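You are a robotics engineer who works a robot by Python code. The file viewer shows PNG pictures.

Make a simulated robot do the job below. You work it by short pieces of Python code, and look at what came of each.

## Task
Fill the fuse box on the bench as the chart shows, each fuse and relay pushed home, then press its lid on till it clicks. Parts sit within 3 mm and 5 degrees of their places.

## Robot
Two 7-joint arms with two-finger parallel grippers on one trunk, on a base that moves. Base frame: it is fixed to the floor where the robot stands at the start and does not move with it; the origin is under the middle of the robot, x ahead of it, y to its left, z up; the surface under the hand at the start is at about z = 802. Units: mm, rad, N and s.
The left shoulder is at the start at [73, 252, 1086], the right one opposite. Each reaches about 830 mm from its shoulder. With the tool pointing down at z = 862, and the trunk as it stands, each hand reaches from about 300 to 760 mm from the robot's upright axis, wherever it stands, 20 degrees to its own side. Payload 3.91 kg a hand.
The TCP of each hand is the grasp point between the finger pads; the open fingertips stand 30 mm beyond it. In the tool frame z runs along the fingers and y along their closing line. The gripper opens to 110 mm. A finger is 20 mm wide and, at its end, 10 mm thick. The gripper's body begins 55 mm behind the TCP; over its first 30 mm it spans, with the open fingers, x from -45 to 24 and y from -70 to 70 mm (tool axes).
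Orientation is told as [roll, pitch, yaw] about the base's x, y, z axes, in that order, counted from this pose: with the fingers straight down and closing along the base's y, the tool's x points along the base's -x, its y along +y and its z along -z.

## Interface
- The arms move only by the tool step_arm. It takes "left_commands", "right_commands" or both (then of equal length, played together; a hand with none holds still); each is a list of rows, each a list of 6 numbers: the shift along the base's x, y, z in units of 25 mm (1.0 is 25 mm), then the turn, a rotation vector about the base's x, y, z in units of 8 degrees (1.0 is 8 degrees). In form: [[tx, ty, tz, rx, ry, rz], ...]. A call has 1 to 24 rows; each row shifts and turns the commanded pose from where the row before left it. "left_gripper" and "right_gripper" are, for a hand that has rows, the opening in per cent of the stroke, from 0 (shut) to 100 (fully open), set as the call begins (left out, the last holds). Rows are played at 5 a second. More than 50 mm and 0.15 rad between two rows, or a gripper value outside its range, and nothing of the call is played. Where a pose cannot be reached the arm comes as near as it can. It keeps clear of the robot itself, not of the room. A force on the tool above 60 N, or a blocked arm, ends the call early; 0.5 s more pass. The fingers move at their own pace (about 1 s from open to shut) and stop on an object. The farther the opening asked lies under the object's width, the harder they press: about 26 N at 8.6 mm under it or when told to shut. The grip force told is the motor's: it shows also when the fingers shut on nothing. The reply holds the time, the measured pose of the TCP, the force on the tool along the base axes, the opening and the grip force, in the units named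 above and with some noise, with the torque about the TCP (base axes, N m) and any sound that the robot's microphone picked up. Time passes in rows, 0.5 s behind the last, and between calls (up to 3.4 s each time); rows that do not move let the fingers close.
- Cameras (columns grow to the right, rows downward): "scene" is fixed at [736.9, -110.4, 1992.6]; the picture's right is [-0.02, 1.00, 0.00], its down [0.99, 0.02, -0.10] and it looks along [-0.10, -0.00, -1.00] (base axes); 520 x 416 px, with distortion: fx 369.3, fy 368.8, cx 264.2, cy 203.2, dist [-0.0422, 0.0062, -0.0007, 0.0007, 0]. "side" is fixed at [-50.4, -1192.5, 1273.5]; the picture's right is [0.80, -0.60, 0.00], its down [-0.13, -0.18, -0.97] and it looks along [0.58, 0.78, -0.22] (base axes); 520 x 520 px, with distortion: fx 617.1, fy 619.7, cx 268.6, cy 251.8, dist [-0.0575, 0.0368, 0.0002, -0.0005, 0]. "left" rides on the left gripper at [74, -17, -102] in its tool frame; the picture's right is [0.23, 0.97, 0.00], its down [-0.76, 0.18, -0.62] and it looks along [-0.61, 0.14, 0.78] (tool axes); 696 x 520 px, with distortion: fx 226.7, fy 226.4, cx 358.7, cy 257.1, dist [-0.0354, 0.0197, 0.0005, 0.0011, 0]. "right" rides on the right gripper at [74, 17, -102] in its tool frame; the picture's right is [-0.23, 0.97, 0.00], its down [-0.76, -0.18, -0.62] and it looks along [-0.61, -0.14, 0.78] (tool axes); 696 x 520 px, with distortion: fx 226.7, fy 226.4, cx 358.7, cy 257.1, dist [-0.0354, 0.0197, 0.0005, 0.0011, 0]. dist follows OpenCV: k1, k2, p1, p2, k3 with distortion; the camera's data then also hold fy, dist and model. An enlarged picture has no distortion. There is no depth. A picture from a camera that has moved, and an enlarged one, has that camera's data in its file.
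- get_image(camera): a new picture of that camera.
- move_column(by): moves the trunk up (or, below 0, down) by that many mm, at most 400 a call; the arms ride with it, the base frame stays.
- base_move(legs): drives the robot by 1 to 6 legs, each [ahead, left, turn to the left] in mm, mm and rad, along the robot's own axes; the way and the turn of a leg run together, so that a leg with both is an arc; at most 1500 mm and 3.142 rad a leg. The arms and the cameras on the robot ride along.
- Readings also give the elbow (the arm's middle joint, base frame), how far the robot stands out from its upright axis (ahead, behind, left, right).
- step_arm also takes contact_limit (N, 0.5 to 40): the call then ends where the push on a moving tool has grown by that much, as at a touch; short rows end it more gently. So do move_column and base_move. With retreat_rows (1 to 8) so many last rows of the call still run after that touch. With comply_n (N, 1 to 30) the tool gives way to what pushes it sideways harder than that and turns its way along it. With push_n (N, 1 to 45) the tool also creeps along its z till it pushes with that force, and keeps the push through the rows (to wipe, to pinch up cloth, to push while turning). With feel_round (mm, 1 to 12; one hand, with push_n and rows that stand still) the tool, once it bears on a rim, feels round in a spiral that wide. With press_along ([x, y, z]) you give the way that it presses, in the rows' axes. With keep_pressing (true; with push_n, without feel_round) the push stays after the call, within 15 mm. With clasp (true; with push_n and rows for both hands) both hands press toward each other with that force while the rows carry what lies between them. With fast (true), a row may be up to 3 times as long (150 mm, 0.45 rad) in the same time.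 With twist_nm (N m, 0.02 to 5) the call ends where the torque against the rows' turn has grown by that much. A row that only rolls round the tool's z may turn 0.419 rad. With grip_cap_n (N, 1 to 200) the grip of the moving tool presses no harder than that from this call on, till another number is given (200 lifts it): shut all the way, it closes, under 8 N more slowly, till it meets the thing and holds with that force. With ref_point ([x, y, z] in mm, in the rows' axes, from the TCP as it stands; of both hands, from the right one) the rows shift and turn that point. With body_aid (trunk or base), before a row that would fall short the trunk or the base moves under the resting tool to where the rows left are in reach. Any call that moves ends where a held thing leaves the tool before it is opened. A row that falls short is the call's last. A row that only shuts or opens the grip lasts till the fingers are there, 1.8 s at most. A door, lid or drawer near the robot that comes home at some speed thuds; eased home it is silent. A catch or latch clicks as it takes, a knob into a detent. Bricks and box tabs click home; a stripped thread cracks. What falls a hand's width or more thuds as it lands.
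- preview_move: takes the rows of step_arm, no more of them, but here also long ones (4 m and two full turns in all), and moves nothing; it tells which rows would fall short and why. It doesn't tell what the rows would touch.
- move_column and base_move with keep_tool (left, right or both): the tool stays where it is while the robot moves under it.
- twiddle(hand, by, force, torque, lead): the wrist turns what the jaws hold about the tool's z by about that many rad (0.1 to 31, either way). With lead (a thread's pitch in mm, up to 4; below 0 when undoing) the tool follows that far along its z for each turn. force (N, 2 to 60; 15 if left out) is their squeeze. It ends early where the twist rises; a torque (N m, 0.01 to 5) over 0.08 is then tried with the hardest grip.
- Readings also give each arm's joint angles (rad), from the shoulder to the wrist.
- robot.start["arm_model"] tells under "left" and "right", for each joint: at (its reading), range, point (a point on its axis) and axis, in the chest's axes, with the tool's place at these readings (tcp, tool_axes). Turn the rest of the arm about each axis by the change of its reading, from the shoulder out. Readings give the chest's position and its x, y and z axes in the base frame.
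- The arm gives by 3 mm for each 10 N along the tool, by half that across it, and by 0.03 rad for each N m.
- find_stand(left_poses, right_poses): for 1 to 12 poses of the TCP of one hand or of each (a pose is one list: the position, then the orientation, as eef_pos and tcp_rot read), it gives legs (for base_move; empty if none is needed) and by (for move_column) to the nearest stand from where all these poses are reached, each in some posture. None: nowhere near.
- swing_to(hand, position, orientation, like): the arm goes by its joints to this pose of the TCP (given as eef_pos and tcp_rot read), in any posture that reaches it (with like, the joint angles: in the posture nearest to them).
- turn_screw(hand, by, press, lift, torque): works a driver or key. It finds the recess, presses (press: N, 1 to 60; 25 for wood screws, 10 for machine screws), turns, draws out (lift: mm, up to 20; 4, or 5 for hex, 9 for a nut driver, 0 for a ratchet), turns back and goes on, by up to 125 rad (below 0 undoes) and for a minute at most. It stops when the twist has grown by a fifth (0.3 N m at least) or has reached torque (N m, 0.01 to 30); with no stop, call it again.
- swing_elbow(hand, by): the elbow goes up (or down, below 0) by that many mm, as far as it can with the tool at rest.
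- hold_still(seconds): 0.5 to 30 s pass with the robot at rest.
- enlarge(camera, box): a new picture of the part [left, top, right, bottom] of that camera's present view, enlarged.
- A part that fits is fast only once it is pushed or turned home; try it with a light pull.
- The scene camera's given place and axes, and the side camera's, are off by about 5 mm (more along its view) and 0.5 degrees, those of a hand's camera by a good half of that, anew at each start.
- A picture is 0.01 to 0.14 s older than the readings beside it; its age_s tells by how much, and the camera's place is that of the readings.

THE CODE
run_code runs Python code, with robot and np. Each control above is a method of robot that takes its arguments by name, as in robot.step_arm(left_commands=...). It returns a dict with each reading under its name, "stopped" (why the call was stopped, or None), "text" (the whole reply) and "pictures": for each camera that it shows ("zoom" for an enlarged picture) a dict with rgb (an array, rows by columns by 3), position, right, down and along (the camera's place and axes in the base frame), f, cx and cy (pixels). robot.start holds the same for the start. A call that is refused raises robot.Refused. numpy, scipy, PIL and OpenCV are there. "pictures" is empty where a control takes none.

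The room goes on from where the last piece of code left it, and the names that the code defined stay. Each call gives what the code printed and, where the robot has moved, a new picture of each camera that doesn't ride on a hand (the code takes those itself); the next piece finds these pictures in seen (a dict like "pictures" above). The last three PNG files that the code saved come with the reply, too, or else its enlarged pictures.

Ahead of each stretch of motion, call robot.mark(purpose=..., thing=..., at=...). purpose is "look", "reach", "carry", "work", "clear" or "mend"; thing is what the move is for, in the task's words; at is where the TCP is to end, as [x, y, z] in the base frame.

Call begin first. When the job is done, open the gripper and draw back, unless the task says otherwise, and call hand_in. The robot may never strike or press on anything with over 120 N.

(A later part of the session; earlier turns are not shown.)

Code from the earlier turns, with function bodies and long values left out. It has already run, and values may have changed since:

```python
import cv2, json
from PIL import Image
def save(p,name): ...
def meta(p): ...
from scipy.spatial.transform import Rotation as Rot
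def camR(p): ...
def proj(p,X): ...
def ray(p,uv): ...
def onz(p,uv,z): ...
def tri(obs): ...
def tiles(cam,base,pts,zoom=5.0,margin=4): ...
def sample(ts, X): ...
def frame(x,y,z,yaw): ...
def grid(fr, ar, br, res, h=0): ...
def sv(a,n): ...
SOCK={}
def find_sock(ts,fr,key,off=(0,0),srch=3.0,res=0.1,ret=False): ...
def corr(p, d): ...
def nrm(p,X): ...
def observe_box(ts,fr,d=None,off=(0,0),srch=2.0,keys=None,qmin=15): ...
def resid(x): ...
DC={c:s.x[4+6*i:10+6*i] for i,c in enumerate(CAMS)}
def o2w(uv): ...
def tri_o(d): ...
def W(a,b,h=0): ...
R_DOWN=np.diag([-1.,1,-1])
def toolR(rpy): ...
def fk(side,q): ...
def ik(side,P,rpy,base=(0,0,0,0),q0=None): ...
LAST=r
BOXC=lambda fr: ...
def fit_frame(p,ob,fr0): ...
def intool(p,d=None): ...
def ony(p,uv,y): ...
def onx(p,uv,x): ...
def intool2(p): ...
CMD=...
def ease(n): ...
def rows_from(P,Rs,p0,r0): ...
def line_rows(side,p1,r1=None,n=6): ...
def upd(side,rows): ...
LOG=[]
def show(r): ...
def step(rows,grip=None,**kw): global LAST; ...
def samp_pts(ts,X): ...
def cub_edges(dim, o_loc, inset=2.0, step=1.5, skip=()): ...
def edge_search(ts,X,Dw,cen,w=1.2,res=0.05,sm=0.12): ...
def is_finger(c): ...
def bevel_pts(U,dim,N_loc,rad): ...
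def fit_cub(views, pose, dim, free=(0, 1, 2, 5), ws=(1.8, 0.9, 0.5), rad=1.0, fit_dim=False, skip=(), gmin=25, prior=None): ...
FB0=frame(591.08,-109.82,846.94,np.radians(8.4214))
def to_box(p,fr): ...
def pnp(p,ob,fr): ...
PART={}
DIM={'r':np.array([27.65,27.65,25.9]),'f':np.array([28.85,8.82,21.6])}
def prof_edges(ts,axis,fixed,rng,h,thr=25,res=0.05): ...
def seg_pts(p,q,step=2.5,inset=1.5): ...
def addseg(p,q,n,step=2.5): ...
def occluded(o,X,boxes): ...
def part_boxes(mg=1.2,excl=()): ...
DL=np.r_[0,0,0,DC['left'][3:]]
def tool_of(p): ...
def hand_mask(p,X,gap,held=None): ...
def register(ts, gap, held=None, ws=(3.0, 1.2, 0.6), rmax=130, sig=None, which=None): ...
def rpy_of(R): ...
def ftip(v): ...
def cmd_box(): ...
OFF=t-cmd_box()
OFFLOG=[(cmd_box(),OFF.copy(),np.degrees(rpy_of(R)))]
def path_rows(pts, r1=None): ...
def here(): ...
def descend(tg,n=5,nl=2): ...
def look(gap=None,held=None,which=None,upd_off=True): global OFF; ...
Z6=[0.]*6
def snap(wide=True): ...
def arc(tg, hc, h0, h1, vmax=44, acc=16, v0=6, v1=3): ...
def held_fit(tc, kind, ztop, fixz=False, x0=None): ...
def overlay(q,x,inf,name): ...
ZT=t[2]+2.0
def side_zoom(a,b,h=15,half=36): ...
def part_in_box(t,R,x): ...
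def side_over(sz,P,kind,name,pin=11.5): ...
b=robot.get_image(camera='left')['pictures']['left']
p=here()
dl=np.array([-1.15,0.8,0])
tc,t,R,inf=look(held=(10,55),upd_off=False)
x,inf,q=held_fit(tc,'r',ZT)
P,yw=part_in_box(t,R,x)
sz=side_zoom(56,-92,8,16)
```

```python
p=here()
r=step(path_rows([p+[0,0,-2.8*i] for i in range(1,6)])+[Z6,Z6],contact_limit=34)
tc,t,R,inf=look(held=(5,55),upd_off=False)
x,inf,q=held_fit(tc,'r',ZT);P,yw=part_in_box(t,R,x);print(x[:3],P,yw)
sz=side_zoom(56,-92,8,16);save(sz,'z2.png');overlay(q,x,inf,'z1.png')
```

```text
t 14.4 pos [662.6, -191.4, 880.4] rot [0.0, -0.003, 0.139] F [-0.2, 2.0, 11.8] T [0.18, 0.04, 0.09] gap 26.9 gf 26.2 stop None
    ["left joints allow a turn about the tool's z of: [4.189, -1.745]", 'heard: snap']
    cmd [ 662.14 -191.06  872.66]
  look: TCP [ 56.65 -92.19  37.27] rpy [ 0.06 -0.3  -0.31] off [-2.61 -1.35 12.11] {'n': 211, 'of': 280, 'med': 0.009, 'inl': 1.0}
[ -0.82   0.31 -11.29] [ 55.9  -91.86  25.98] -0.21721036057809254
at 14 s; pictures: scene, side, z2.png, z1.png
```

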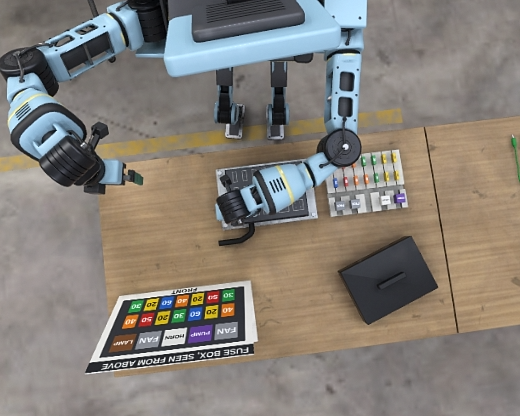

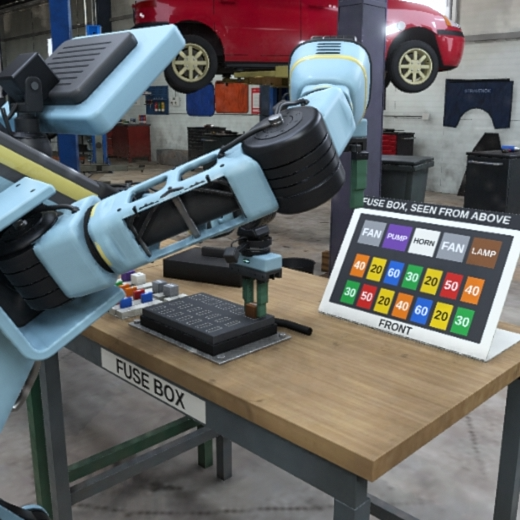

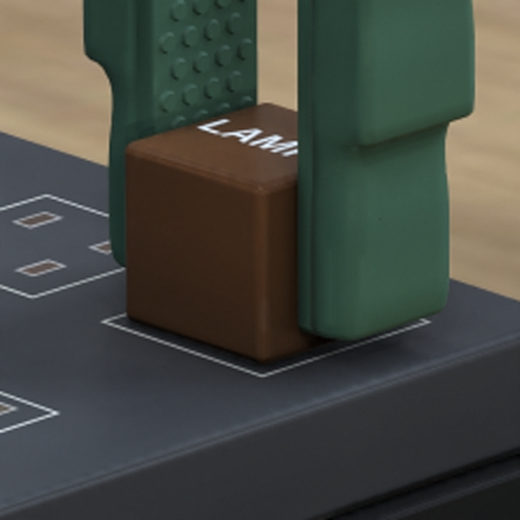

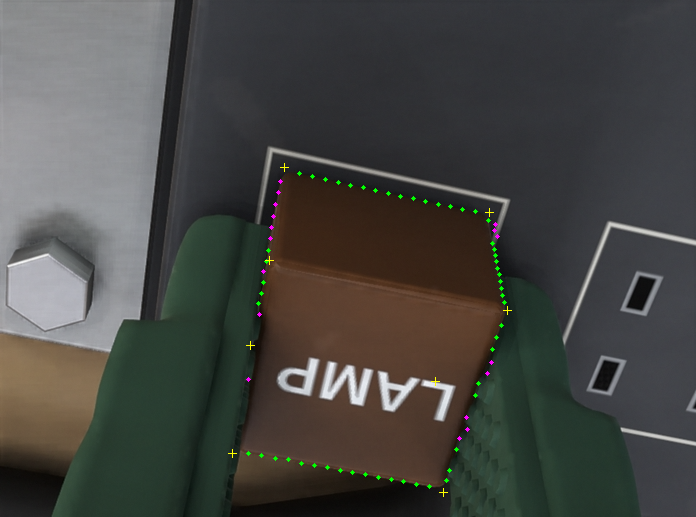

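```python
p=here();seat=t.copy()
r=step(path_rows([p+[0,0,5],p+[0,0,10]])+[Z6,Z6],contact_limit=22)
tc,t,R,inf=look(held=(5,55),upd_off=False)
x,inf,q=held_fit(tc,'r',ZT);P,yw=part_in_box(t,R,x);print(x[:3],P,yw)
```

```text
t 15.4 pos [662.8, -191.4, 880.4] rot [0.002, 0.001, 0.143] F [-1.3, 1.2, -6.5] T [0.08, 0.02, 0.07] gap 26.9 gf 26.0 stop None
    ["left joints allow a turn about the tool's z of: [4.189, -1.745]"]
    cmd [ 662.14 -191.06  882.66]
  look: TCP [ 56.77 -92.22  37.3 ] rpy [ 0.11 -0.15 -0.33] off [-2.5  -1.39  2.15] {'n': 211, 'of': 279, 'med': 0.009, 'inl': 1.0}
[-5.41 -1.46 -5.29] [ 51.36 -93.64  31.99] 0.2595721064786215
at 15 s; pictures: scene, side, 154_zoom.png, 155_zoom.png, 156_zoom.png
```

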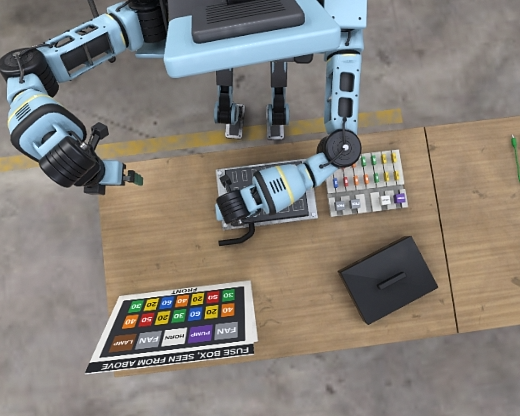

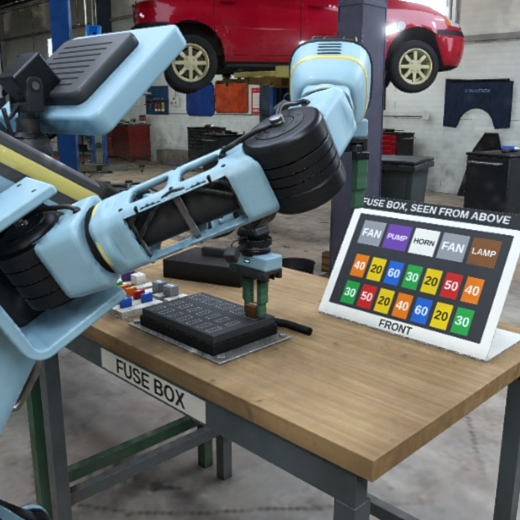

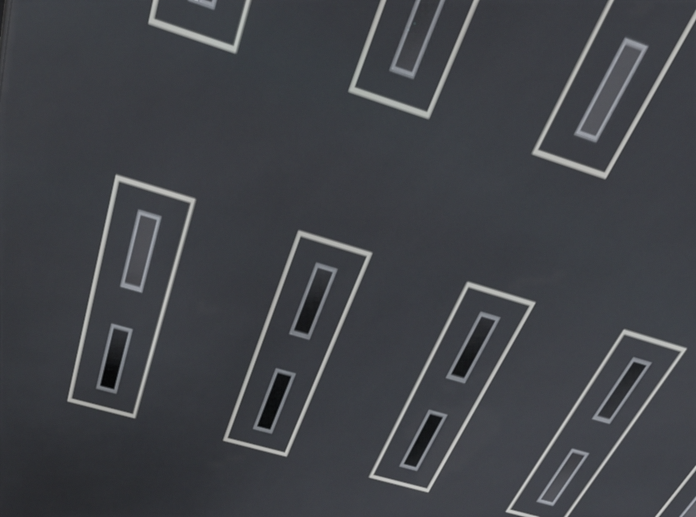

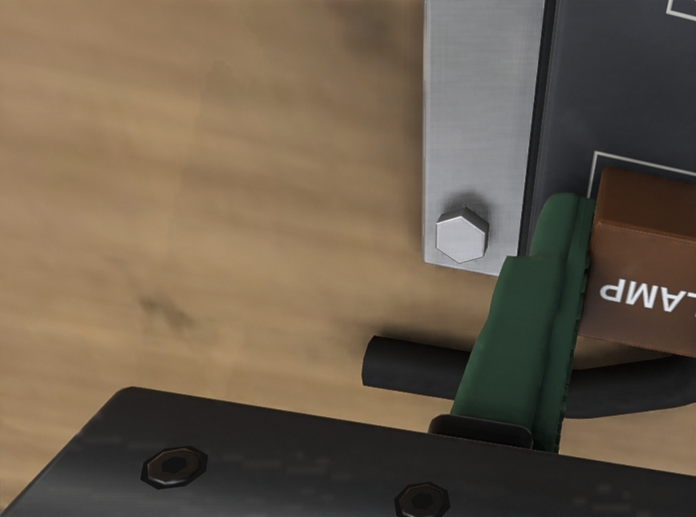

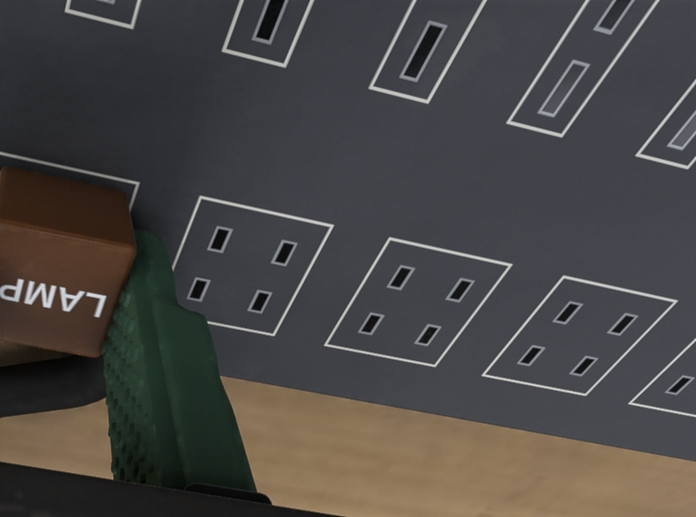

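```python
def show(r):
    ex=[l for l in r['text'].split('\n') if not l.startswith(('clock','left','right','trunk','robot x','stands','chest'))]
    print(' t',r['clock'],'z',r['left_eef_pos'][2],'F',r['left_force'],'T',r['left_ft_torque'],'gap',r['left_finger_gap'],'gf',r['left_gripper_force'],'stop',r['stopped'],ex)
def step(rows,grip=None,**kw):
    global LAST
    if grip is not None: kw['left_gripper']=float(grip/110*100)
    r=robot.step_arm(left_commands=[[float(v) for v in w] for w in rows],**kw)
    upd('left',rows);LAST=r;LOG.append((CMD['left'][0].copy(),r));show(r);return r
def held_fit(tc,kind,x0,zs=0.15,ws=(0.9,0.55,0.4)):
    q=intool(tc[0],DL);q['position']=q['position']@R_DOWN;q['right'],q['down'],q['along']=camR(q)@R_DOWN
    pr=[(2,x0[2],zs/8),(1,x0[1],0.5),(5,x0[5],0.01),(0,x0[0],0.5)]
    x,inf=fit_cub([[q]],np.array(x0[:6]),DIM[kind],prior=pr,ws=ws,gmin=15)
    return x,inf,q
def placed(k,sk):
    PART[k]['here']=True;PART[k]['sock']=sk;PART[k]['pose']=np.r_[SOCK[sk][:2],26.0 if k[0]=='r' else 21.6,0,0,0]
def label(k): return f"{PART[k]['name']} relay" if k[0]=='r' else f"{PART[k]['name']} A fuse"
def mark(purpose,thing,tg): robot.mark(purpose=purpose,thing=thing,at=[float(round(v,1)) for v in W(*(np.asarray(tg)-OFF))])
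OPEN={'r':35.5,'f':17.0,'m':17.0};DEPTH={'r':17.5,'f':14.5,'m':14.5};HT={'r':26.0,'f':21.6,'m':21.6};PIN={'r':11.5,'f':12.7,'m':12.7}
OFF_TRAY=np.array([-2.4,-2.2,5.1]);OFF_BOX=np.array([-2.5,-1.1,4.9])
def fetch(k,release=True):
    global OFF,ST
    P=PART[k]['pose'];kind=k[0];hov=np.r_[P[:2],P[2]+30+9]
    if release:
        mark('clear',label(ST['k']),here());r=step([Z6],grip=OPEN[ST['k'][0]])
        assert r['stopped'] is None and r['left_finger_gap']>OPEN[ST['k'][0]]-2
    mark('reach',label(k),np.r_[P[:2],P[2]-DEPTH[kind]+30])
    pts=arc(hov+(OFF-OFF_TRAY),76,62,hov[2]+8)
    r=step(path_rows(pts)+[Z6],grip=OPEN[kind]);assert r['stopped'] is None
    OFF=OFF_TRAY.copy()
    tc,t,R,inf=look();assert inf['inl']>0.8 and inf['n']>60
    x,i2=fit_cub([tc[:1]],P,DIM[kind],ws=(1.5,0.8,0.5),prior=[(2,P[2],0.02)]);print('  part',x[:3],round(np.degrees(x[5]),2),i2['n'],round(i2['inl'],2))
    ST=dict(k=k,tc=tc,seen=x)
    return x
def grasp():
    global OFF_TRAY
    k=ST['k'];kind=k[0];P=PART[k]['pose'];x=ST['seen']
    assert np.abs(x[:2]-P[:2]).max()<1.0
    tg=np.r_[x[:2],P[2]-DEPTH[kind]+30]
    r=step(path_rows(descend(tg,4,2)),contact_limit=8);assert r['stopped'] is None
    r=step([Z6],grip=0);assert r['stopped'] is None
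    PART[k]['here']=None
    tc,t,R,inf=look(held=(8,42));assert inf['inl']>0.8 and inf['n']>60
    OFF_TRAY=OFF.copy()
    x0=np.r_[(x[:3]-t)@(R@R_DOWN),0,0,0];x0[1]=0.2;x0[2]=P[2]-t[2]
    xh,i2,q=held_fit(tc,kind,x0);print('  in hand',x0[:3],'->',xh[:3],round(np.degrees(xh[5]),2),i2['n'],round(i2['inl'],2))
    ST.update(xh=xh,fit=(q,xh,i2),pitch=rpy_of(R))
def measure_held():
    k=ST['k'];kind=k[0]
    tc,t,R,inf=look(held=(8,55));assert inf['inl']>0.8 and inf['n']>50
    xh,i2,q=held_fit(tc,kind,ST['xh'],ws=(0.6,0.45,0.4));P,yw=part_in_box(t,R,xh)
    ST.update(fit=(q,xh,i2),P=P,yw=yw,tc=tc,t=t)
    print('  in hand',xh[:3],round(i2['inl'],2),'part err',P[:2]-SOCK[ST['sk']][:2],'tip height',round(P[2]-HT[kind]-PIN[kind],2),'yaw',round(yw,2))
    return P,yw
def carry(sk,hc,h1=None,still=3,hov=5.0):
    global OFF
    k=ST['k'];kind=k[0];ST['sk']=sk;xh=ST['xh']
    tg=SOCK[sk]+[0,0,HT[kind]+PIN[kind]+hov]-xh[:3]
    mark('carry',label(k),tg)
    low=-xh[2]+HT[kind]+PIN[kind]
    pts=arc(tg+(OFF-OFF_BOX),hc,low+2,tg[2]+6 if h1 is None else h1)
    r=step(path_rows(pts)+[Z6]*still);assert r['stopped'] is None
    OFF=OFF_BOX.copy()
    return measure_held()
placed(('r',2),('R',4));ST=dict(k=('r',2))
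fetch(('r',0));save(ST['tc'][0],'z1.png')
```

```text
t 16.9 z 880.6 F [0.3, 0.2, 1.0] T [-0.02, 0.0, -0.02] gap 35.7 gf 0.1 stop None []
 t 19.6 z 879.1 F [0.0, 0.6, -0.1] T [0.06, -0.02, 0.0] gap 35.7 gf 0.0 stop None []
  look: TCP [ 73.61 226.21  36.97] rpy [ 0.07 -0.07 -0.35] off [-2.79 -0.09  5.07] {'n': 221, 'of': 248, 'med': 0.038, 'inl': 1.0}
  part [ 73.99 224.12  -1.99] -0.24 89 0.83
at 20 s; pictures: scene, side, z1.png
```

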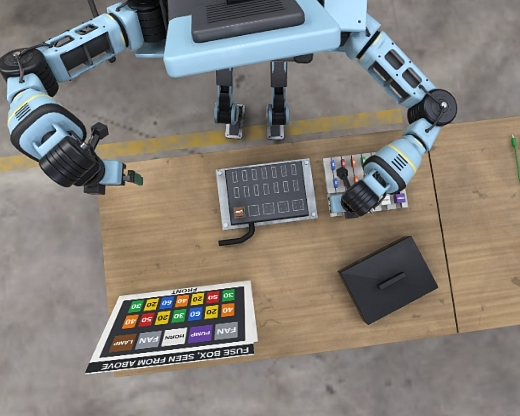

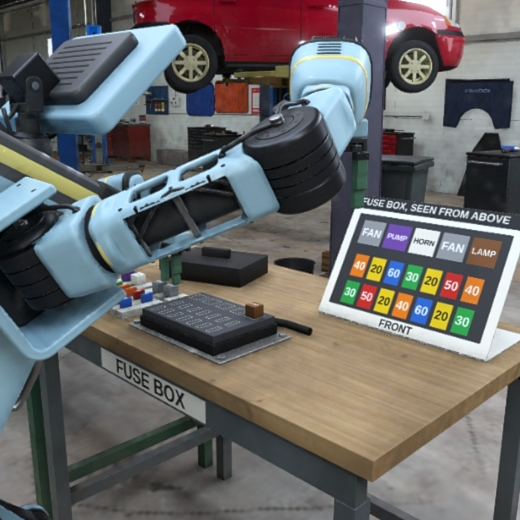

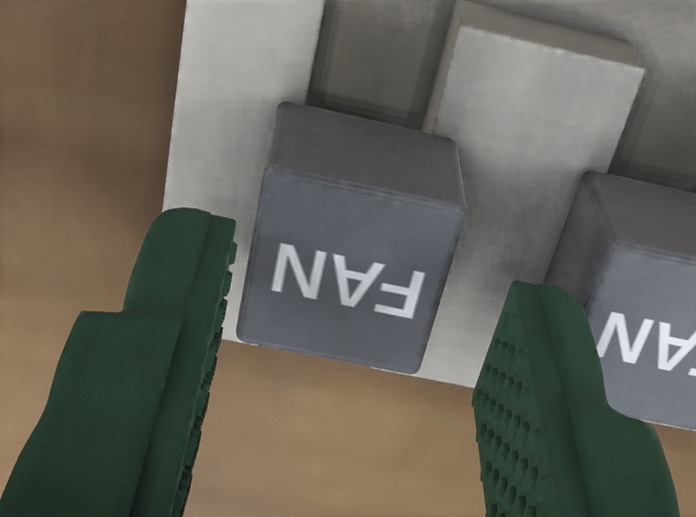

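```python
grasp();overlay(*ST['fit'],'z1.png')
P,yw=carry(('R',3),72)
overlay(*ST['fit'],'z2.png')
sz=side_zoom(*SOCK[ST['sk']][:2],14,20);side_over(sz,P,'r','z3.png')
```

```text
t 21.1 z 852.9 F [0.1, 0.8, 0.6] T [0.01, -0.01, 0.03] gap 35.7 gf 0.0 stop None []
 t 21.6 z 855.1 F [-0.1, 0.4, 0.7] T [0.04, 0.0, -0.01] gap 26.8 gf 26.3 stop None []
  look: TCP [ 73.75 224.34  12.24] rpy [ 0.09  0.01 -0.33] off [-3.04  0.13  6.81] {'n': 188, 'of': 238, 'med': 0.039, 'inl': 0.98}
  in hand [  0.25   0.2  -14.24] -> [  0.56   0.46 -14.23] 0.22 79 0.8
 t 24.5 z 897.7 F [0.8, 0.7, -2.1] T [-0.01, -0.01, -0.02] gap 26.7 gf 26.0 stop None []
  look: TCP [ 54.98 -46.35  54.73] rpy [ 0.03 -0.04 -0.36] off [-2.96 -0.99  2.9 ] {'n': 288, 'of': 373, 'med': 0.007, 'inl': 0.99}
  in hand [  0.62   0.46 -14.22] 0.83 part err [-0.39  0.11] tip height 3.01 yaw -0.17
at 25 s; pictures: scene, side, z1.png, z2.png, z3.png
```

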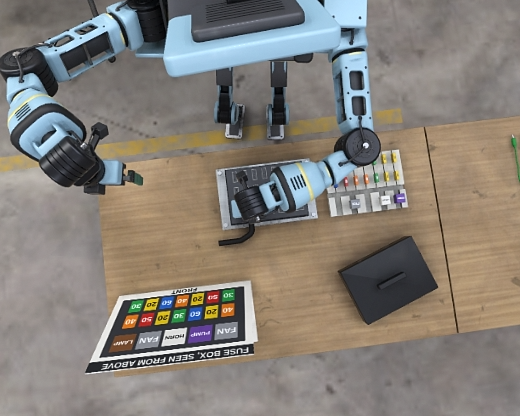

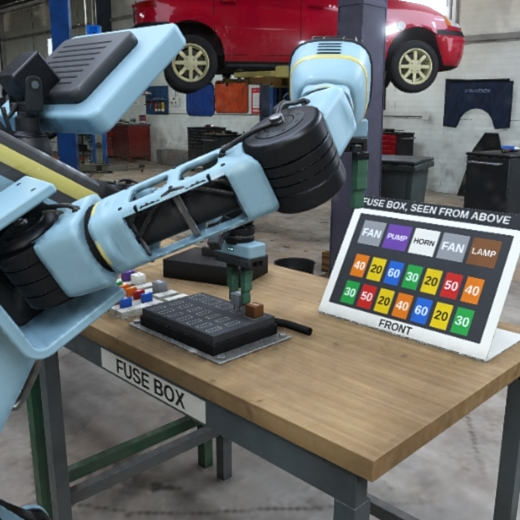

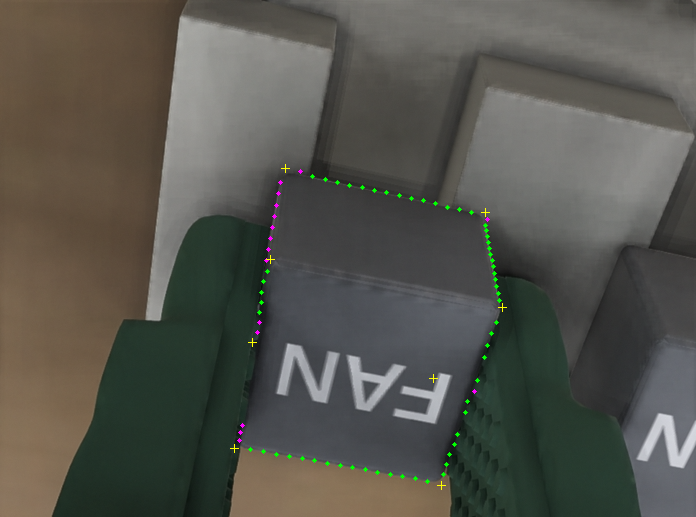

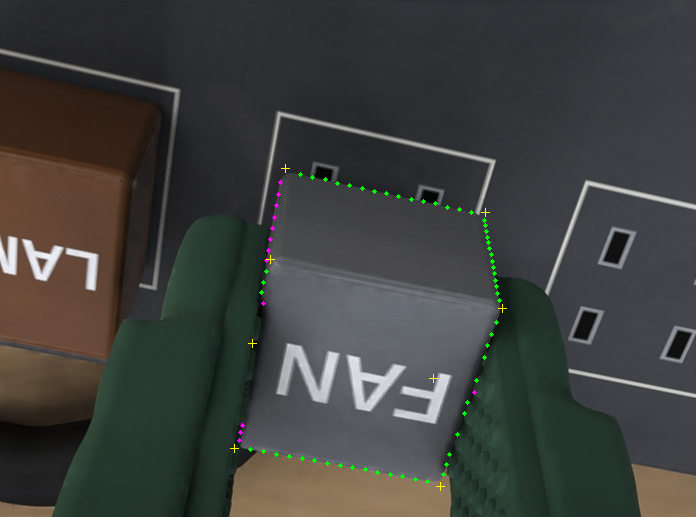

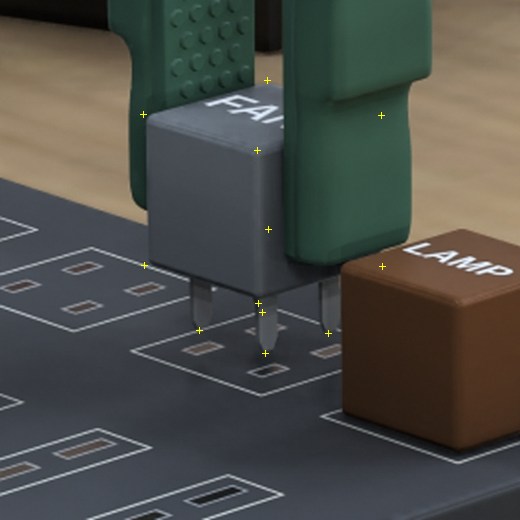

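```python
YH=0.15
def insert(over=8.0,limit=22):
    global OFF_BOX
    k=ST['k'];kind=k[0];sk=ST['sk'];P=ST['P'].copy();P[1]+=YH-ST['fit'][1][1]
    OFF_BOX=np.r_[OFF[:2],0.5*(OFF[2]+OFF_BOX[2])]
    p=here();dl=np.r_[SOCK[sk][:2]-P[:2],0];dz=P[2]-HT[kind];tip=dz-PIN[kind]
    ST['seat']=p+dl-[0,0,dz]
    mark('work',label(k)+' into its socket',ST['seat'])
    z1=max(0,min(tip-2.0,2.0));n=int(np.ceil((dz+over-z1)/3.6))
    pts=[p+dl-[0,0,z1]]+[p+dl-[0,0,z1+(dz+over-z1)*i/n] for i in range(1,n+1)]
    r=step(path_rows(pts)+[Z6],contact_limit=limit)
    tc,t,R,inf=look(held=(5,55),upd_off=False)
    ST['snap']='snap' in r['text'] or 'click' in r['text'];ST['t_in']=t;ST['tc']=tc;ST['F']=r['left_force'][2]
    print('  seat error',t-ST['seat'],'snap',ST['snap'])
    return r['stopped'] is None and ST['snap'] and abs(t[2]-ST['seat'][2])<0.8
def pull(over=8.0):
    p=here();up=max(ST['F'],0)*0.55+3.0
    r=step(path_rows([p+[0,0,up*0.55],p+[0,0,up]])+[Z6,Z6])
    tc,t,R,inf=look(held=(5,55),upd_off=False);ST['tc']=tc
    ok=r['left_force'][2]<-2.0 and t[2]-ST['t_in'][2]<0.5
    print('  pull',r['left_force'][2],'rise',round(t[2]-ST['t_in'][2],2),'holds',ok)
    if ok: placed(ST['k'],ST['sk'])
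    return ok
ok=insert()
if ok: ok=pull()
print(ok);save(ST['tc'][0],'z1.png');save(side_zoom(*SOCK[ST['sk']][:2],14,24),'z2.png')
```

```text
t 26.3 z 883.0 F [1.0, 2.5, 9.2] T [0.12, 0.04, 0.02] gap 26.7 gf 26.2 stop None ['heard: snap']
  look: TCP [ 55.25 -46.25  39.72] rpy [ 0.14 -0.26 -0.2 ] off [-3.08 -1.09 10.4 ] {'n': 263, 'of': 371, 'med': 0.006, 'inl': 1.0}
  seat error [-0.12 -0.1  -0.51] snap True
 t 27.2 z 883.0 F [1.8, 1.6, -7.1] T [0.05, -0.08, 0.0] gap 26.7 gf 25.9 stop None []
  look: TCP [ 55.32 -46.29  39.72] rpy [ 0.2  -0.17 -0.2 ] off [-3.01 -1.12  2.34] {'n': 263, 'of': 371, 'med': 0.006, 'inl': 1.0}
  pull -7.1 rise 0.0 holds True
True
at 27 s; pictures: scene, side, z1.png, z2.png
```

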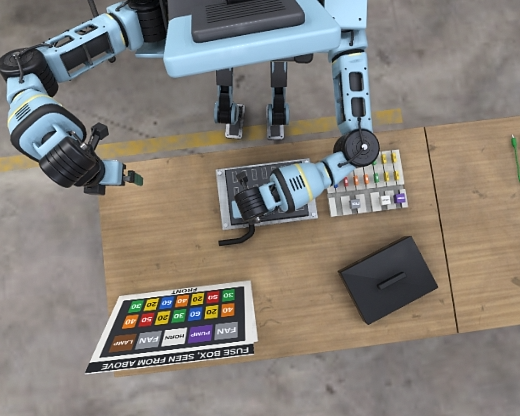

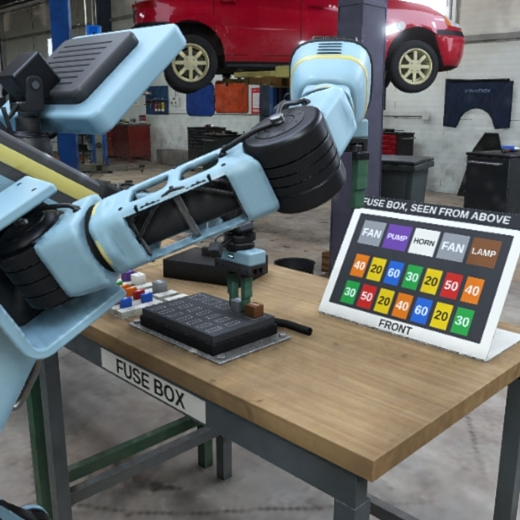

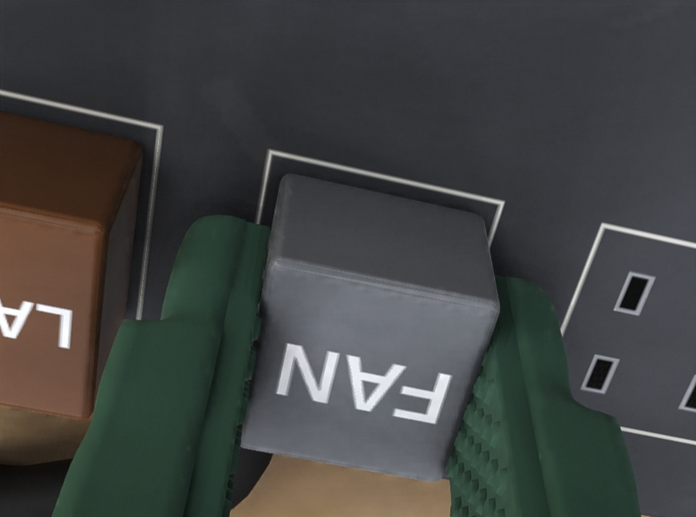

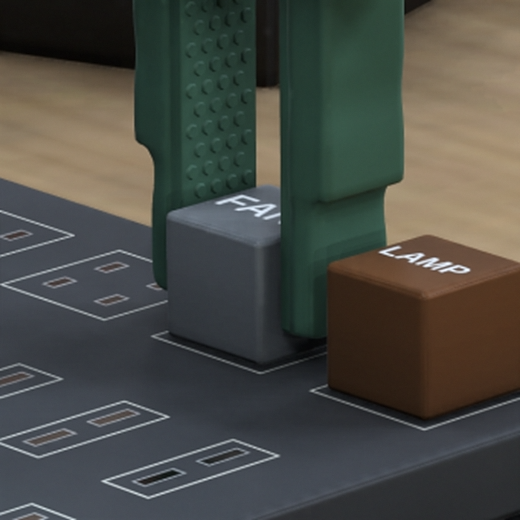

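```python
def finish():
    ok=insert()
    if ok: ok=pull()
    return ok
def do(k,sk,hc,h1=None):
    print('==',label(k),'->',sk)
    fetch(k);grasp();P,yw=carry(sk,hc,h1,still=2,hov=6.0)
    err=P[:2]-SOCK[sk][:2]
    assert np.abs(err).max()<3.0 and abs(yw)<1.5 and P[2]-HT[k[0]]-PIN[k[0]]>1.5 and ST['fit'][2]['inl']>0.5
    return finish()
ok=do(('r',3),('R',2),74)
print(ok);save(ST['tc'][0],'z1.png');save(side_zoom(*SOCK[ST['sk']][:2],14,30),'z2.png')
```

```text
== HORN relay -> ('R', 2)
 t 28.2 z 883.1 F [-0.1, 0.2, -0.5] T [-0.03, -0.01, 0.0] gap 36.0 gf 0.0 stop None []
 t 31.4 z 878.0 F [-0.4, -1.1, 0.4] T [-0.01, 0.02, 0.0] gap 36.0 gf 0.1 stop None []
  look: TCP [ 73.39 366.59  35.3 ] rpy [ 0.1  -0.33 -0.27] off [-3.65 -1.38  5.11] {'n': 239, 'of': 278, 'med': 0.044, 'inl': 0.99}
  part [ 73.67 367.98  -1.18] -0.1 89 0.89
 t 32.8 z 854.8 F [-0.6, 1.0, 0.1] T [-0.02, 0.02, -0.02] gap 36.0 gf 0.0 stop None []
 t 33.4 z 854.9 F [-0.2, 0.1, 0.4] T [-0.03, 0.0, 0.0] gap 26.7 gf 25.8 stop None []
  look: TCP [ 73.62 368.55  11.81] rpy [ 0.06 -0.32 -0.24] off [-3.69 -0.81  6.42] {'n': 218, 'of': 268, 'med': 0.047, 'inl': 0.98}
  in hand [ -0.03   0.2  -13.81] -> [  0.37   0.39 -13.8 ] 0.1 86 0.76
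 t 36.5 z 902.2 F [0.5, -0.2, -0.7] T [0.0, -0.03, 0.01] gap 26.7 gf 26.6 stop None []
  look: TCP [55.48 -0.95 58.73] rpy [-0.02 -0.29 -0.26] off [-3.11 -1.55  5.33] {'n': 334, 'of': 441, 'med': 0.009, 'inl': 1.0}
  in hand [  0.42   0.31 -13.79] 0.89 part err [-0.03 -0.65] tip height 7.44 yaw -0.48
 t 38.5 z 881.0 F [-1.1, 1.9, 17.0] T [0.09, 0.13, 0.08] gap 26.7 gf 25.9 stop None ['heard: snap']
  look: TCP [55.73 -0.22 39.41] rpy [ 0.02 -0.34 -0.14] off [-2.88 -1.62 12.95] {'n': 301, 'of': 431, 'med': 0.01, 'inl': 1.0}
  seat error [ 0.23 -0.07 -0.38] snap True
 t 39.4 z 881.4 F [0.7, -0.6, -8.5] T [-0.04, -0.03, 0.04] gap 26.7 gf 25.8 stop None []
  look: TCP [55.86 -0.25 39.67] rpy [ 0.06 -0.16 -0.17] off [-2.76 -1.66  0.86] {'n': 301, 'of': 430, 'med': 0.01, 'inl': 1.0}
  pull -8.5 rise 0.27 holds True
True
at 39 s; pictures: scene, side, z1.png, z2.png
```

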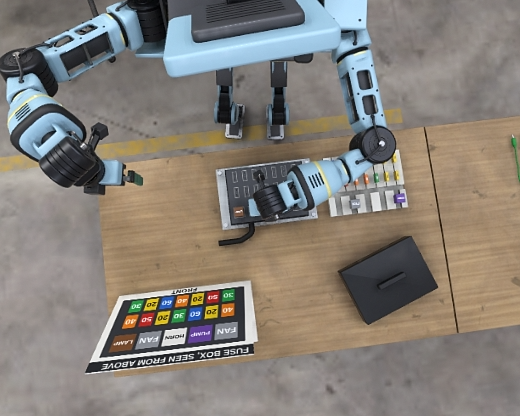

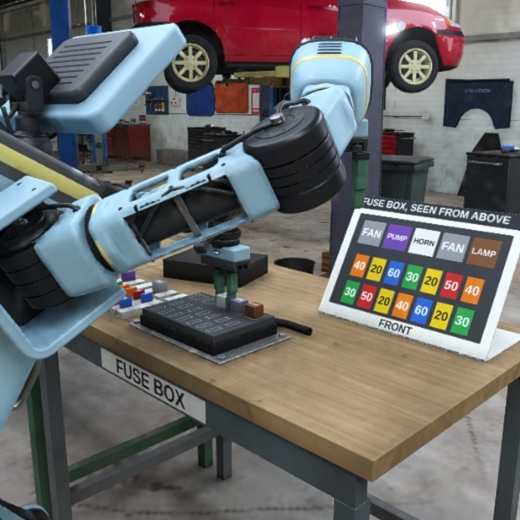

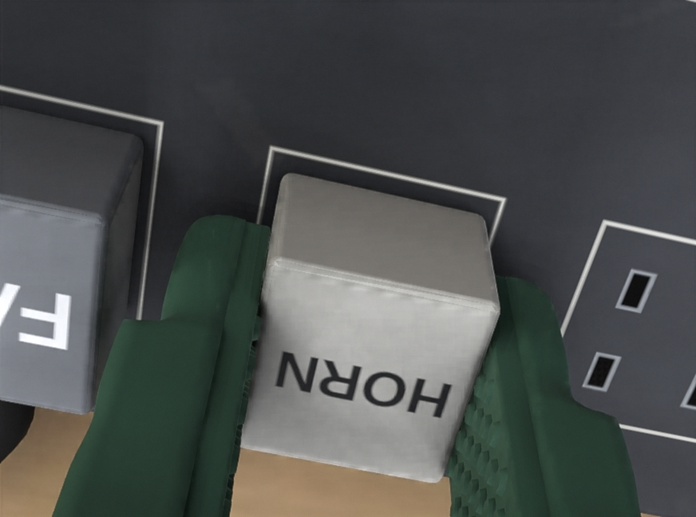

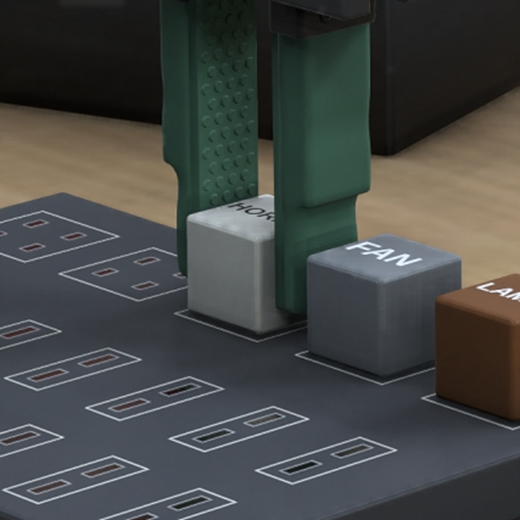

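```python
def pull():
    p=here();up=(max(ST['F'],0)+5.0)/2.0
    r=step(path_rows([p+[0,0,up*0.55],p+[0,0,up]])+[Z6,Z6])
    tc,t,R,inf=look(held=(5,55),upd_off=False);ST['tc']=tc
    ok=r['left_force'][2]<-2.0 and t[2]-ST['t_in'][2]<0.6
    print('  pull',r['left_force'][2],'rise',round(t[2]-ST['t_in'][2],2),'holds',ok)
    if ok: placed(ST['k'],ST['sk'])
    return ok
ok=do(('r',4),('R',1),74)
save(ST['tc'][0],'z1.png')
if ok: ok=do(('r',1),('R',0),74)
print(ok);save(ST['tc'][0],'z2.png');save(side_zoom(56,0,14,50),'z3.png')
```

```text
== PUMP relay -> ('R', 1)
 t 40.4 z 884.3 F [-0.4, 0.6, 0.2] T [0.01, 0.03, -0.02] gap 35.8 gf 0.0 stop None []
 t 43.7 z 878.7 F [0.1, -0.4, 0.5] T [0.01, -0.02, -0.01] gap 35.8 gf 0.0 stop None []
  look: TCP [ 74.19 415.2   36.46] rpy [ 0.07 -0.3  -0.18] off [-3.5  -1.71  5.88] {'n': 208, 'of': 249, 'med': 0.039, 'inl': 1.0}
  part [ 74.11 416.2   -2.  ] -0.07 89 1.0
 t 45.1 z 850.9 F [-0.1, -0.2, -0.4] T [-0.02, 0.02, 0.01] gap 35.8 gf 0.1 stop None []
 t 45.6 z 851.0 F [-0.1, -0.1, 0.6] T [-0.01, -0.05, 0.03] gap 26.9 gf 26.0 stop None []
  look: TCP [ 73.68 416.47   8.99] rpy [ 0.03 -0.24 -0.17] off [-3.93 -1.44  4.37] {'n': 191, 'of': 243, 'med': 0.038, 'inl': 0.99}
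  in hand [  0.38   0.2  -10.99] -> [  0.39   0.38 -10.98] -0.19 80 0.81
 t 48.7 z 896.5 F [-1.2, -0.2, -0.7] T [0.03, 0.01, -0.01] gap 26.9 gf 26.3 stop None []
  look: TCP [55.29 45.42 52.79] rpy [ 0.02 -0.09 -0.16] off [-3.43 -1.76  2.93] {'n': 247, 'of': 352, 'med': 0.015, 'inl': 1.0}
  in hand [  0.47   0.28 -10.97] 0.89 part err [-0.22 -0.3 ] tip height 4.32 yaw -0.0
 t 50.7 z 880.0 F [-0.9, 0.7, 9.9] T [0.05, 0.12, 0.04] gap 26.9 gf 26.0 stop None ['heard: snap']
  look: TCP [55.83 45.79 36.44] rpy [-0.02 -0.2  -0.04] off [-3.11 -1.82 10.41] {'n': 229, 'of': 347, 'med': 0.015, 'inl': 1.0}
  seat error [ 0.32 -0.06 -0.53] snap True
 t 51.6 z 880.0 F [0.5, -2.8, -3.7] T [-0.02, -0.06, 0.06] gap 26.9 gf 26.1 stop None []
  look: TCP [55.91 45.85 36.46] rpy [-0.08 -0.1  -0.07] off [-3.04 -1.75  2.98] {'n': 229, 'of': 347, 'med': 0.015, 'inl': 1.0}
  pull -3.7 rise 0.02 holds True
== FAN relay -> ('R', 0)
 t 52.6 z 880.0 F [-0.5, 0.2, 0.2] T [0.01, -0.04, -0.02] gap 35.8 gf 0.1 stop None []
 t 55.0 z 883.2 F [-0.4, -0.1, 0.7] T [0.01, -0.01, 0.0] gap 35.8 gf 0.1 stop None []
  look: TCP [ 73.81 271.22  40.54] rpy [-0.14 -0.25 -0.11] off [-4.12 -2.32  7.91] {'n': 291, 'of': 321, 'med': 0.047, 'inl': 1.0}
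  part [ 74.09 272.13  -1.99] -0.36 89 0.85
 t 56.7 z 851.7 F [0.0, 0.2, -0.2] T [0.0, 0.01, 0.04] gap 35.8 gf 0.1 stop None []
 t 57.3 z 852.0 F [0.1, 0.2, 0.5] T [0.04, 0.01, 0.03] gap 27.3 gf 26.1 stop None []
  look: TCP [ 73.53 273.03   9.15] rpy [-0.06 -0.22 -0.41] off [-4.68 -1.42  6.56] {'n': 273, 'of': 321, 'med': 0.042, 'inl': 0.99}
  in hand [  0.52   0.2  -11.15] -> [  0.67   0.66 -11.15] 1.68 79 0.78
 t 59.6 z 898.0 F [0.7, 0.1, 0.2] T [-0.01, 0.0, 0.01] gap 27.3 gf 26.0 stop None []
  look: TCP [54.39 93.51 56.06] rpy [ 0.09 -0.06 -0.37] off [-4.37  0.42  5.19] {'n': 226, 'of': 305, 'med': 0.016, 'inl': 1.0}
  in hand [  0.75   0.67 -11.15] 0.74 part err [-0.84  2.2 ] tip height 7.42 yaw 1.53
Traceback (most recent call last):
  File "code31", line 12, in <module>
    if ok: ok=do(('r',1),('R',0),74)
              ~~^^^^^^^^^^^^^^^^^^^^
  File "code30", line 10, in do
    assert np.abs(err).max()<3.0 and abs(yw)<1.5 and P[2]-HT[k[0]]-PIN[k[0]]>1.5 and ST['fit'][2]['inl']>0.5
           ^^^^^^^^^^^^^^^^^^^^^^^^^^^^^^^^^^^^^^^^^^^^^^^^^^^^^^^^^^^^^^^^^^^^^^^^^^^^^^^^^^^^^^^^^^^^^^^^^
AssertionError
at 60 s; pictures: scene, side, z1.png
```

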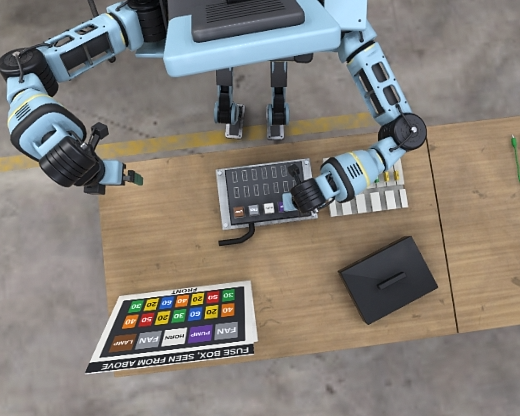

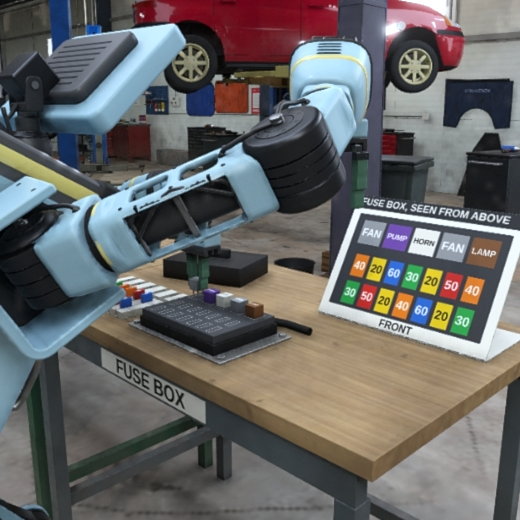

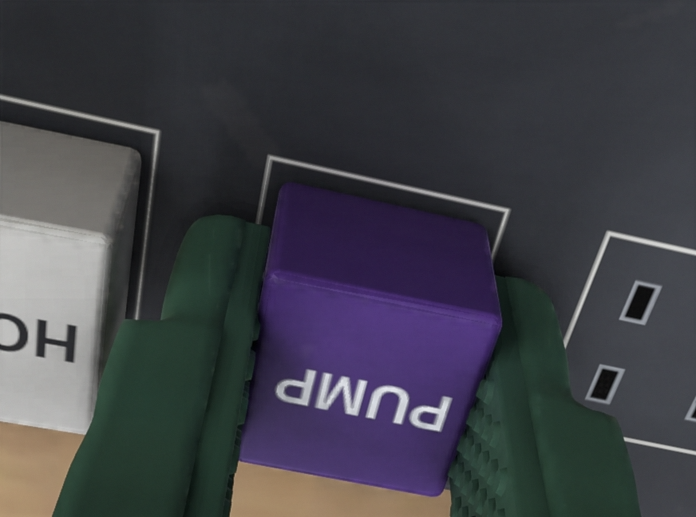

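```python
overlay(*ST['fit'],'z1.png')
sz=side_zoom(*SOCK[ST['sk']][:2],18,20);side_over(sz,ST['P'],'r','z2.png')
q,xh,_=ST['fit']
x2,i2=fit_cub([[q]],xh[:6],DIM['r'],free=(0,1,2,3,4,5),ws=(0.6,0.45),prior=[(2,xh[2],0.02),(3,0,0.003),(4,0,0.003)]);print(x2[:3],np.degrees(x2[3:6]),i2['inl'])
```

```text
[  0.73   0.7  -11.15] [ 0.   -0.03  1.77] 0.7875
at 60 s; pictures: z1.png, z2.png
```

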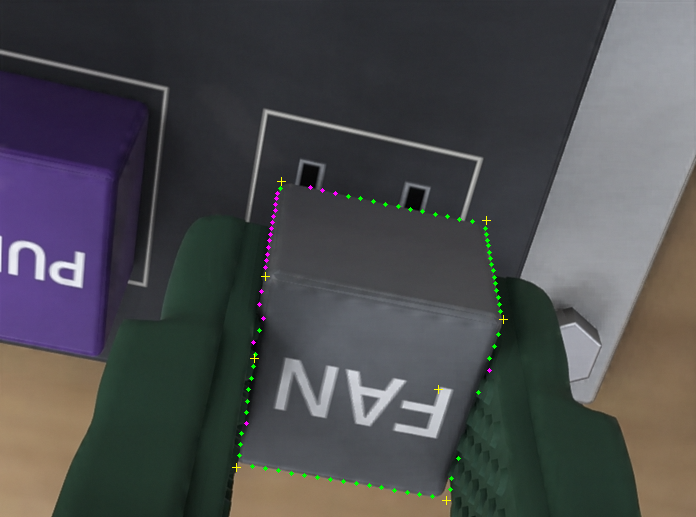

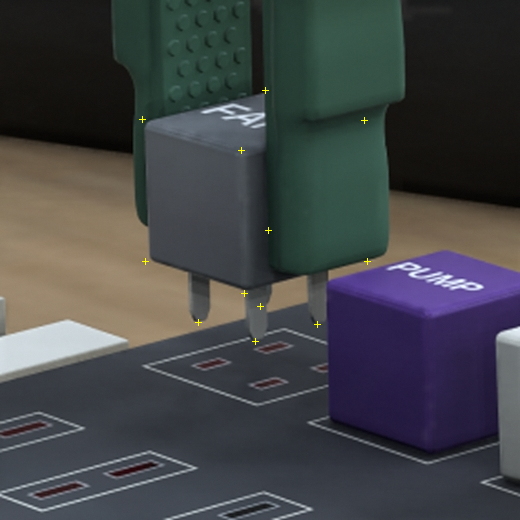

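```python
RNOM=Rot.from_euler('z',np.radians(0.1))*CMD['left'][1]
def insert(over=8.0,limit=22):
    global OFF_BOX
    k=ST['k'];kind=k[0];sk=ST['sk'];P=ST['P'].copy();P[1]-=0.2 if kind=='r' else YB
    OFF_BOX=0.5*(OFF+OFF_BOX)
    p=here();dl=np.r_[SOCK[sk][:2]-P[:2],0];dz=P[2]-HT[kind];tip=dz-PIN[kind]
    ST['seat']=p+dl-[0,0,dz]
    mark('work',label(k)+' into its socket',ST['seat'])
    z1=max(0,min(tip-3.0,2.0));n=int(np.ceil((dz+over-z1)/3.6))
    pts=[p+dl-[0,0,z1]]+[p+dl-[0,0,z1+(dz+over-z1)*i/n] for i in range(1,n+1)]
    rows=path_rows(pts)
    if abs(ST['yw'])>0.6: rows[0][5]=-0.85*ST['yw']/8
    r=step(rows+[Z6],contact_limit=limit)
    tc,t,R,inf=look(held=(5,55),upd_off=False)
    ST['snap']='snap' in r['text'] or 'click' in r['text'];ST['t_in']=t;ST['tc']=tc;ST['F']=r['left_force'][2]
    print('  seat error',t-ST['seat'],'snap',ST['snap'])
    return r['stopped'] is None and ST['snap'] and abs(t[2]-ST['seat'][2])<1.0
def fetch(k,release=True,hc=76):
    global OFF,ST
    P=PART[k]['pose'];kind=k[0];hov=np.r_[P[:2],P[2]+30+9]
    if release:
        mark('clear',label(ST['k']),here());r=step([Z6],grip=OPEN[ST['k'][0]])
        assert r['stopped'] is None and r['left_finger_gap']>OPEN[ST['k'][0]]-2
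    mark('reach',label(k),np.r_[P[:2],P[2]-DEPTH[kind]+30])
    pts=arc(hov+(OFF-OFF_TRAY),hc,62,hov[2]+8)
    if release and OPEN[kind]<OPEN[ST['k'][0]]:
        # rise clear of the seated part before the fingers narrow
        rows=path_rows(pts,RNOM);r=step(rows[:4]);r=step(rows[4:]+[Z6],grip=OPEN[kind])
    else: r=step(path_rows(pts,RNOM)+[Z6],grip=OPEN[kind])
    assert r['stopped'] is None
    OFF=OFF_TRAY.copy()
    tc,t,R,inf=look();assert inf['inl']>0.8 and inf['n']>60
    x,i2=fit_cub([tc[:1]],P,DIM[kind],ws=(1.5,0.8,0.5),prior=[(2,P[2],0.003)]);print('  part',x[:3],round(np.degrees(x[5]),2),i2['n'],round(i2['inl'],2))
    ST=dict(k=k,tc=tc,seen=x)
    return x
YB=0.0
ok=finish()
print(ok);save(ST['tc'][0],'z2.png');save(side_zoom(56,0,14,50),'z3.png')
```

```text
t 61.6 z 890.0 F [0.4, 0.6, 2.1] T [0.0, -0.04, 0.02] gap 26.8 gf 25.9 stop stopped in row 8 (left hand): the force on the tool changed by as much as was asked; the commanded pose now lies on the row's line, as far along as the tool got ["stopped in row 8 (left hand): the force on the tool changed by as much as was asked; the commanded pose now lies on the row's line, as far along as the tool got"]
  look: TCP [56.63 78.37 39.75] rpy [15.32  1.44 -2.07] off [ -2.98 -12.73  15.79] {'n': 56, 'of': 306, 'med': 0.114, 'inl': 0.61}
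  seat error [  1.4  -13.15   2.6 ] snap False
False
at 62 s; pictures: scene, side, z2.png, z3.png
```

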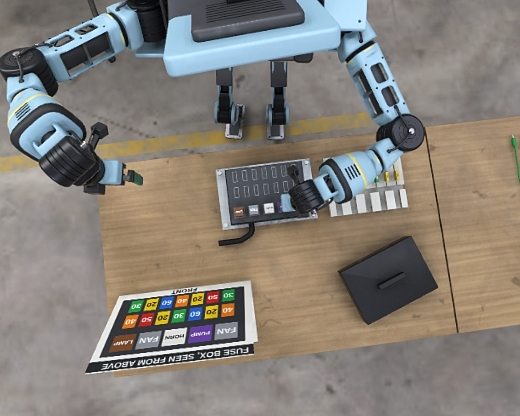

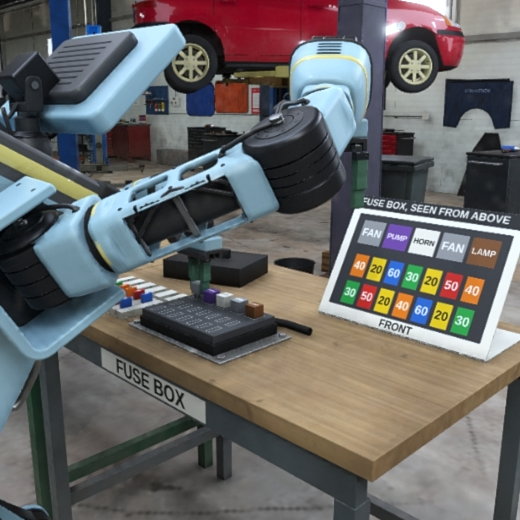

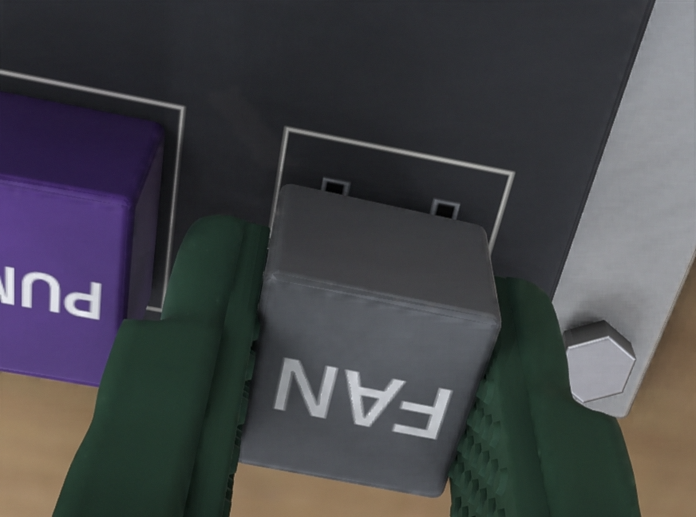

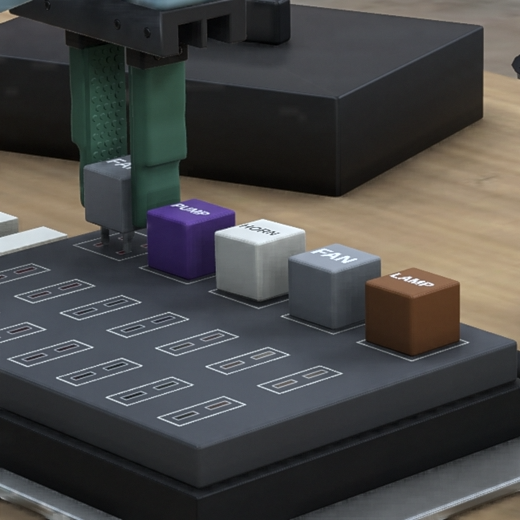

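```python
print(CMD['left'][0],LAST['left_eef_pos'],LAST['left_tcp_rot'])
CMD['left'][0][2]=889.5
OFF=np.array([-4.,-1.5,5.0])
tc,t,R,inf=look(held=(8,55))
x0=ST['xh'].copy();x0[1]=0.3;x0[5]=0
xh,i2,q=held_fit(tc,'r',x0,zs=1.0);P,yw=part_in_box(t,R,xh);print(xh[:3],np.degrees(xh[5]),i2['inl'],P,P[:2]-SOCK[ST['sk']][:2],yw)
overlay(q,xh,i2,'z1.png')
sz=side_zoom(*SOCK[ST['sk']][:2],12,16);side_over(sz,P,'r','z2.png')
for c,o,rp in OFFLOG: print(c,o,rp)
```

```text
[635.81 -11.05 871.46] [635.3, -10.7, 890.0] [-0.001, -0.003, 0.118]
  look: TCP [56.17 89.82 47.61] rpy [ 0.04 -0.07 -1.73] off [-3.44 -1.28  5.61] {'n': 211, 'of': 300, 'med': 0.017, 'inl': 1.0}
[  0.5    0.29 -10.66] 0.10596153025502485 0.8676470588235294 [56.69 90.11 36.95] [ 0.69 -1.89] -1.6212665097646548
[ 73.9 320.   45.2] [-3.07 -3.32  6.44] [-0.1  -0.23 -0.05]
[ 77.07 323.42   4.56] [-2.36 -2.21  5.14] [-0.15 -0.24 -0.06]
[ 77.07 323.42   4.56] [-2.36 -2.21  5.14] [-0.14 -0.24 -0.06]
[ 58.36 -89.79  50.56] [-3.65 -0.57  5.67] [-0.05 -0.26 -0.  ]
[ 60.42 -91.63  45.16] [-2.47 -1.14  4.9 ] [-0.07 -0.22 -0.54]
[ 60.42 -91.63  45.16] [-2.47 -1.14  4.9 ] [-0.07 -0.22 -0.54]
[ 76.4 226.3  31.9] [-2.79 -0.09  5.07] [ 0.07 -0.07 -0.35]
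[ 76.79 224.21   5.43] [-3.04  0.13  6.81] [ 0.09  0.01 -0.33]
[ 57.94 -45.36  51.83] [-2.96 -0.99  2.9 ] [ 0.03 -0.04 -0.36]
[ 77.04 367.97  30.19] [-3.65 -1.38  5.11] [ 0.1  -0.33 -0.27]
[ 77.31 369.36   5.39] [-3.69 -0.81  6.42] [ 0.06 -0.32 -0.24]
[58.59  0.6  53.4 ] [-3.11 -1.55  5.33] [-0.02 -0.29 -0.26]
[ 77.69 416.91  30.58] [-3.5  -1.71  5.88] [ 0.07 -0.3  -0.18]
[ 77.61 417.91   4.62] [-3.93 -1.44  4.37] [ 0.03 -0.24 -0.17]
[58.72 47.17 49.86] [-3.43 -1.76  2.93] [ 0.02 -0.09 -0.16]
[ 77.93 273.54  32.63] [-4.12 -2.32  7.91] [-0.14 -0.25 -0.11]
[ 78.21 274.45   2.59] [-4.68 -1.42  6.56] [-0.06 -0.22 -0.41]
[58.76 93.1  50.88] [-4.37  0.42  5.19] [ 0.09 -0.06 -0.37]
[59.61 91.1  42.  ] [-3.44 -1.28  5.61] [ 0.04 -0.07 -1.73]
at 62 s; pictures: z1.png, z2.png
```

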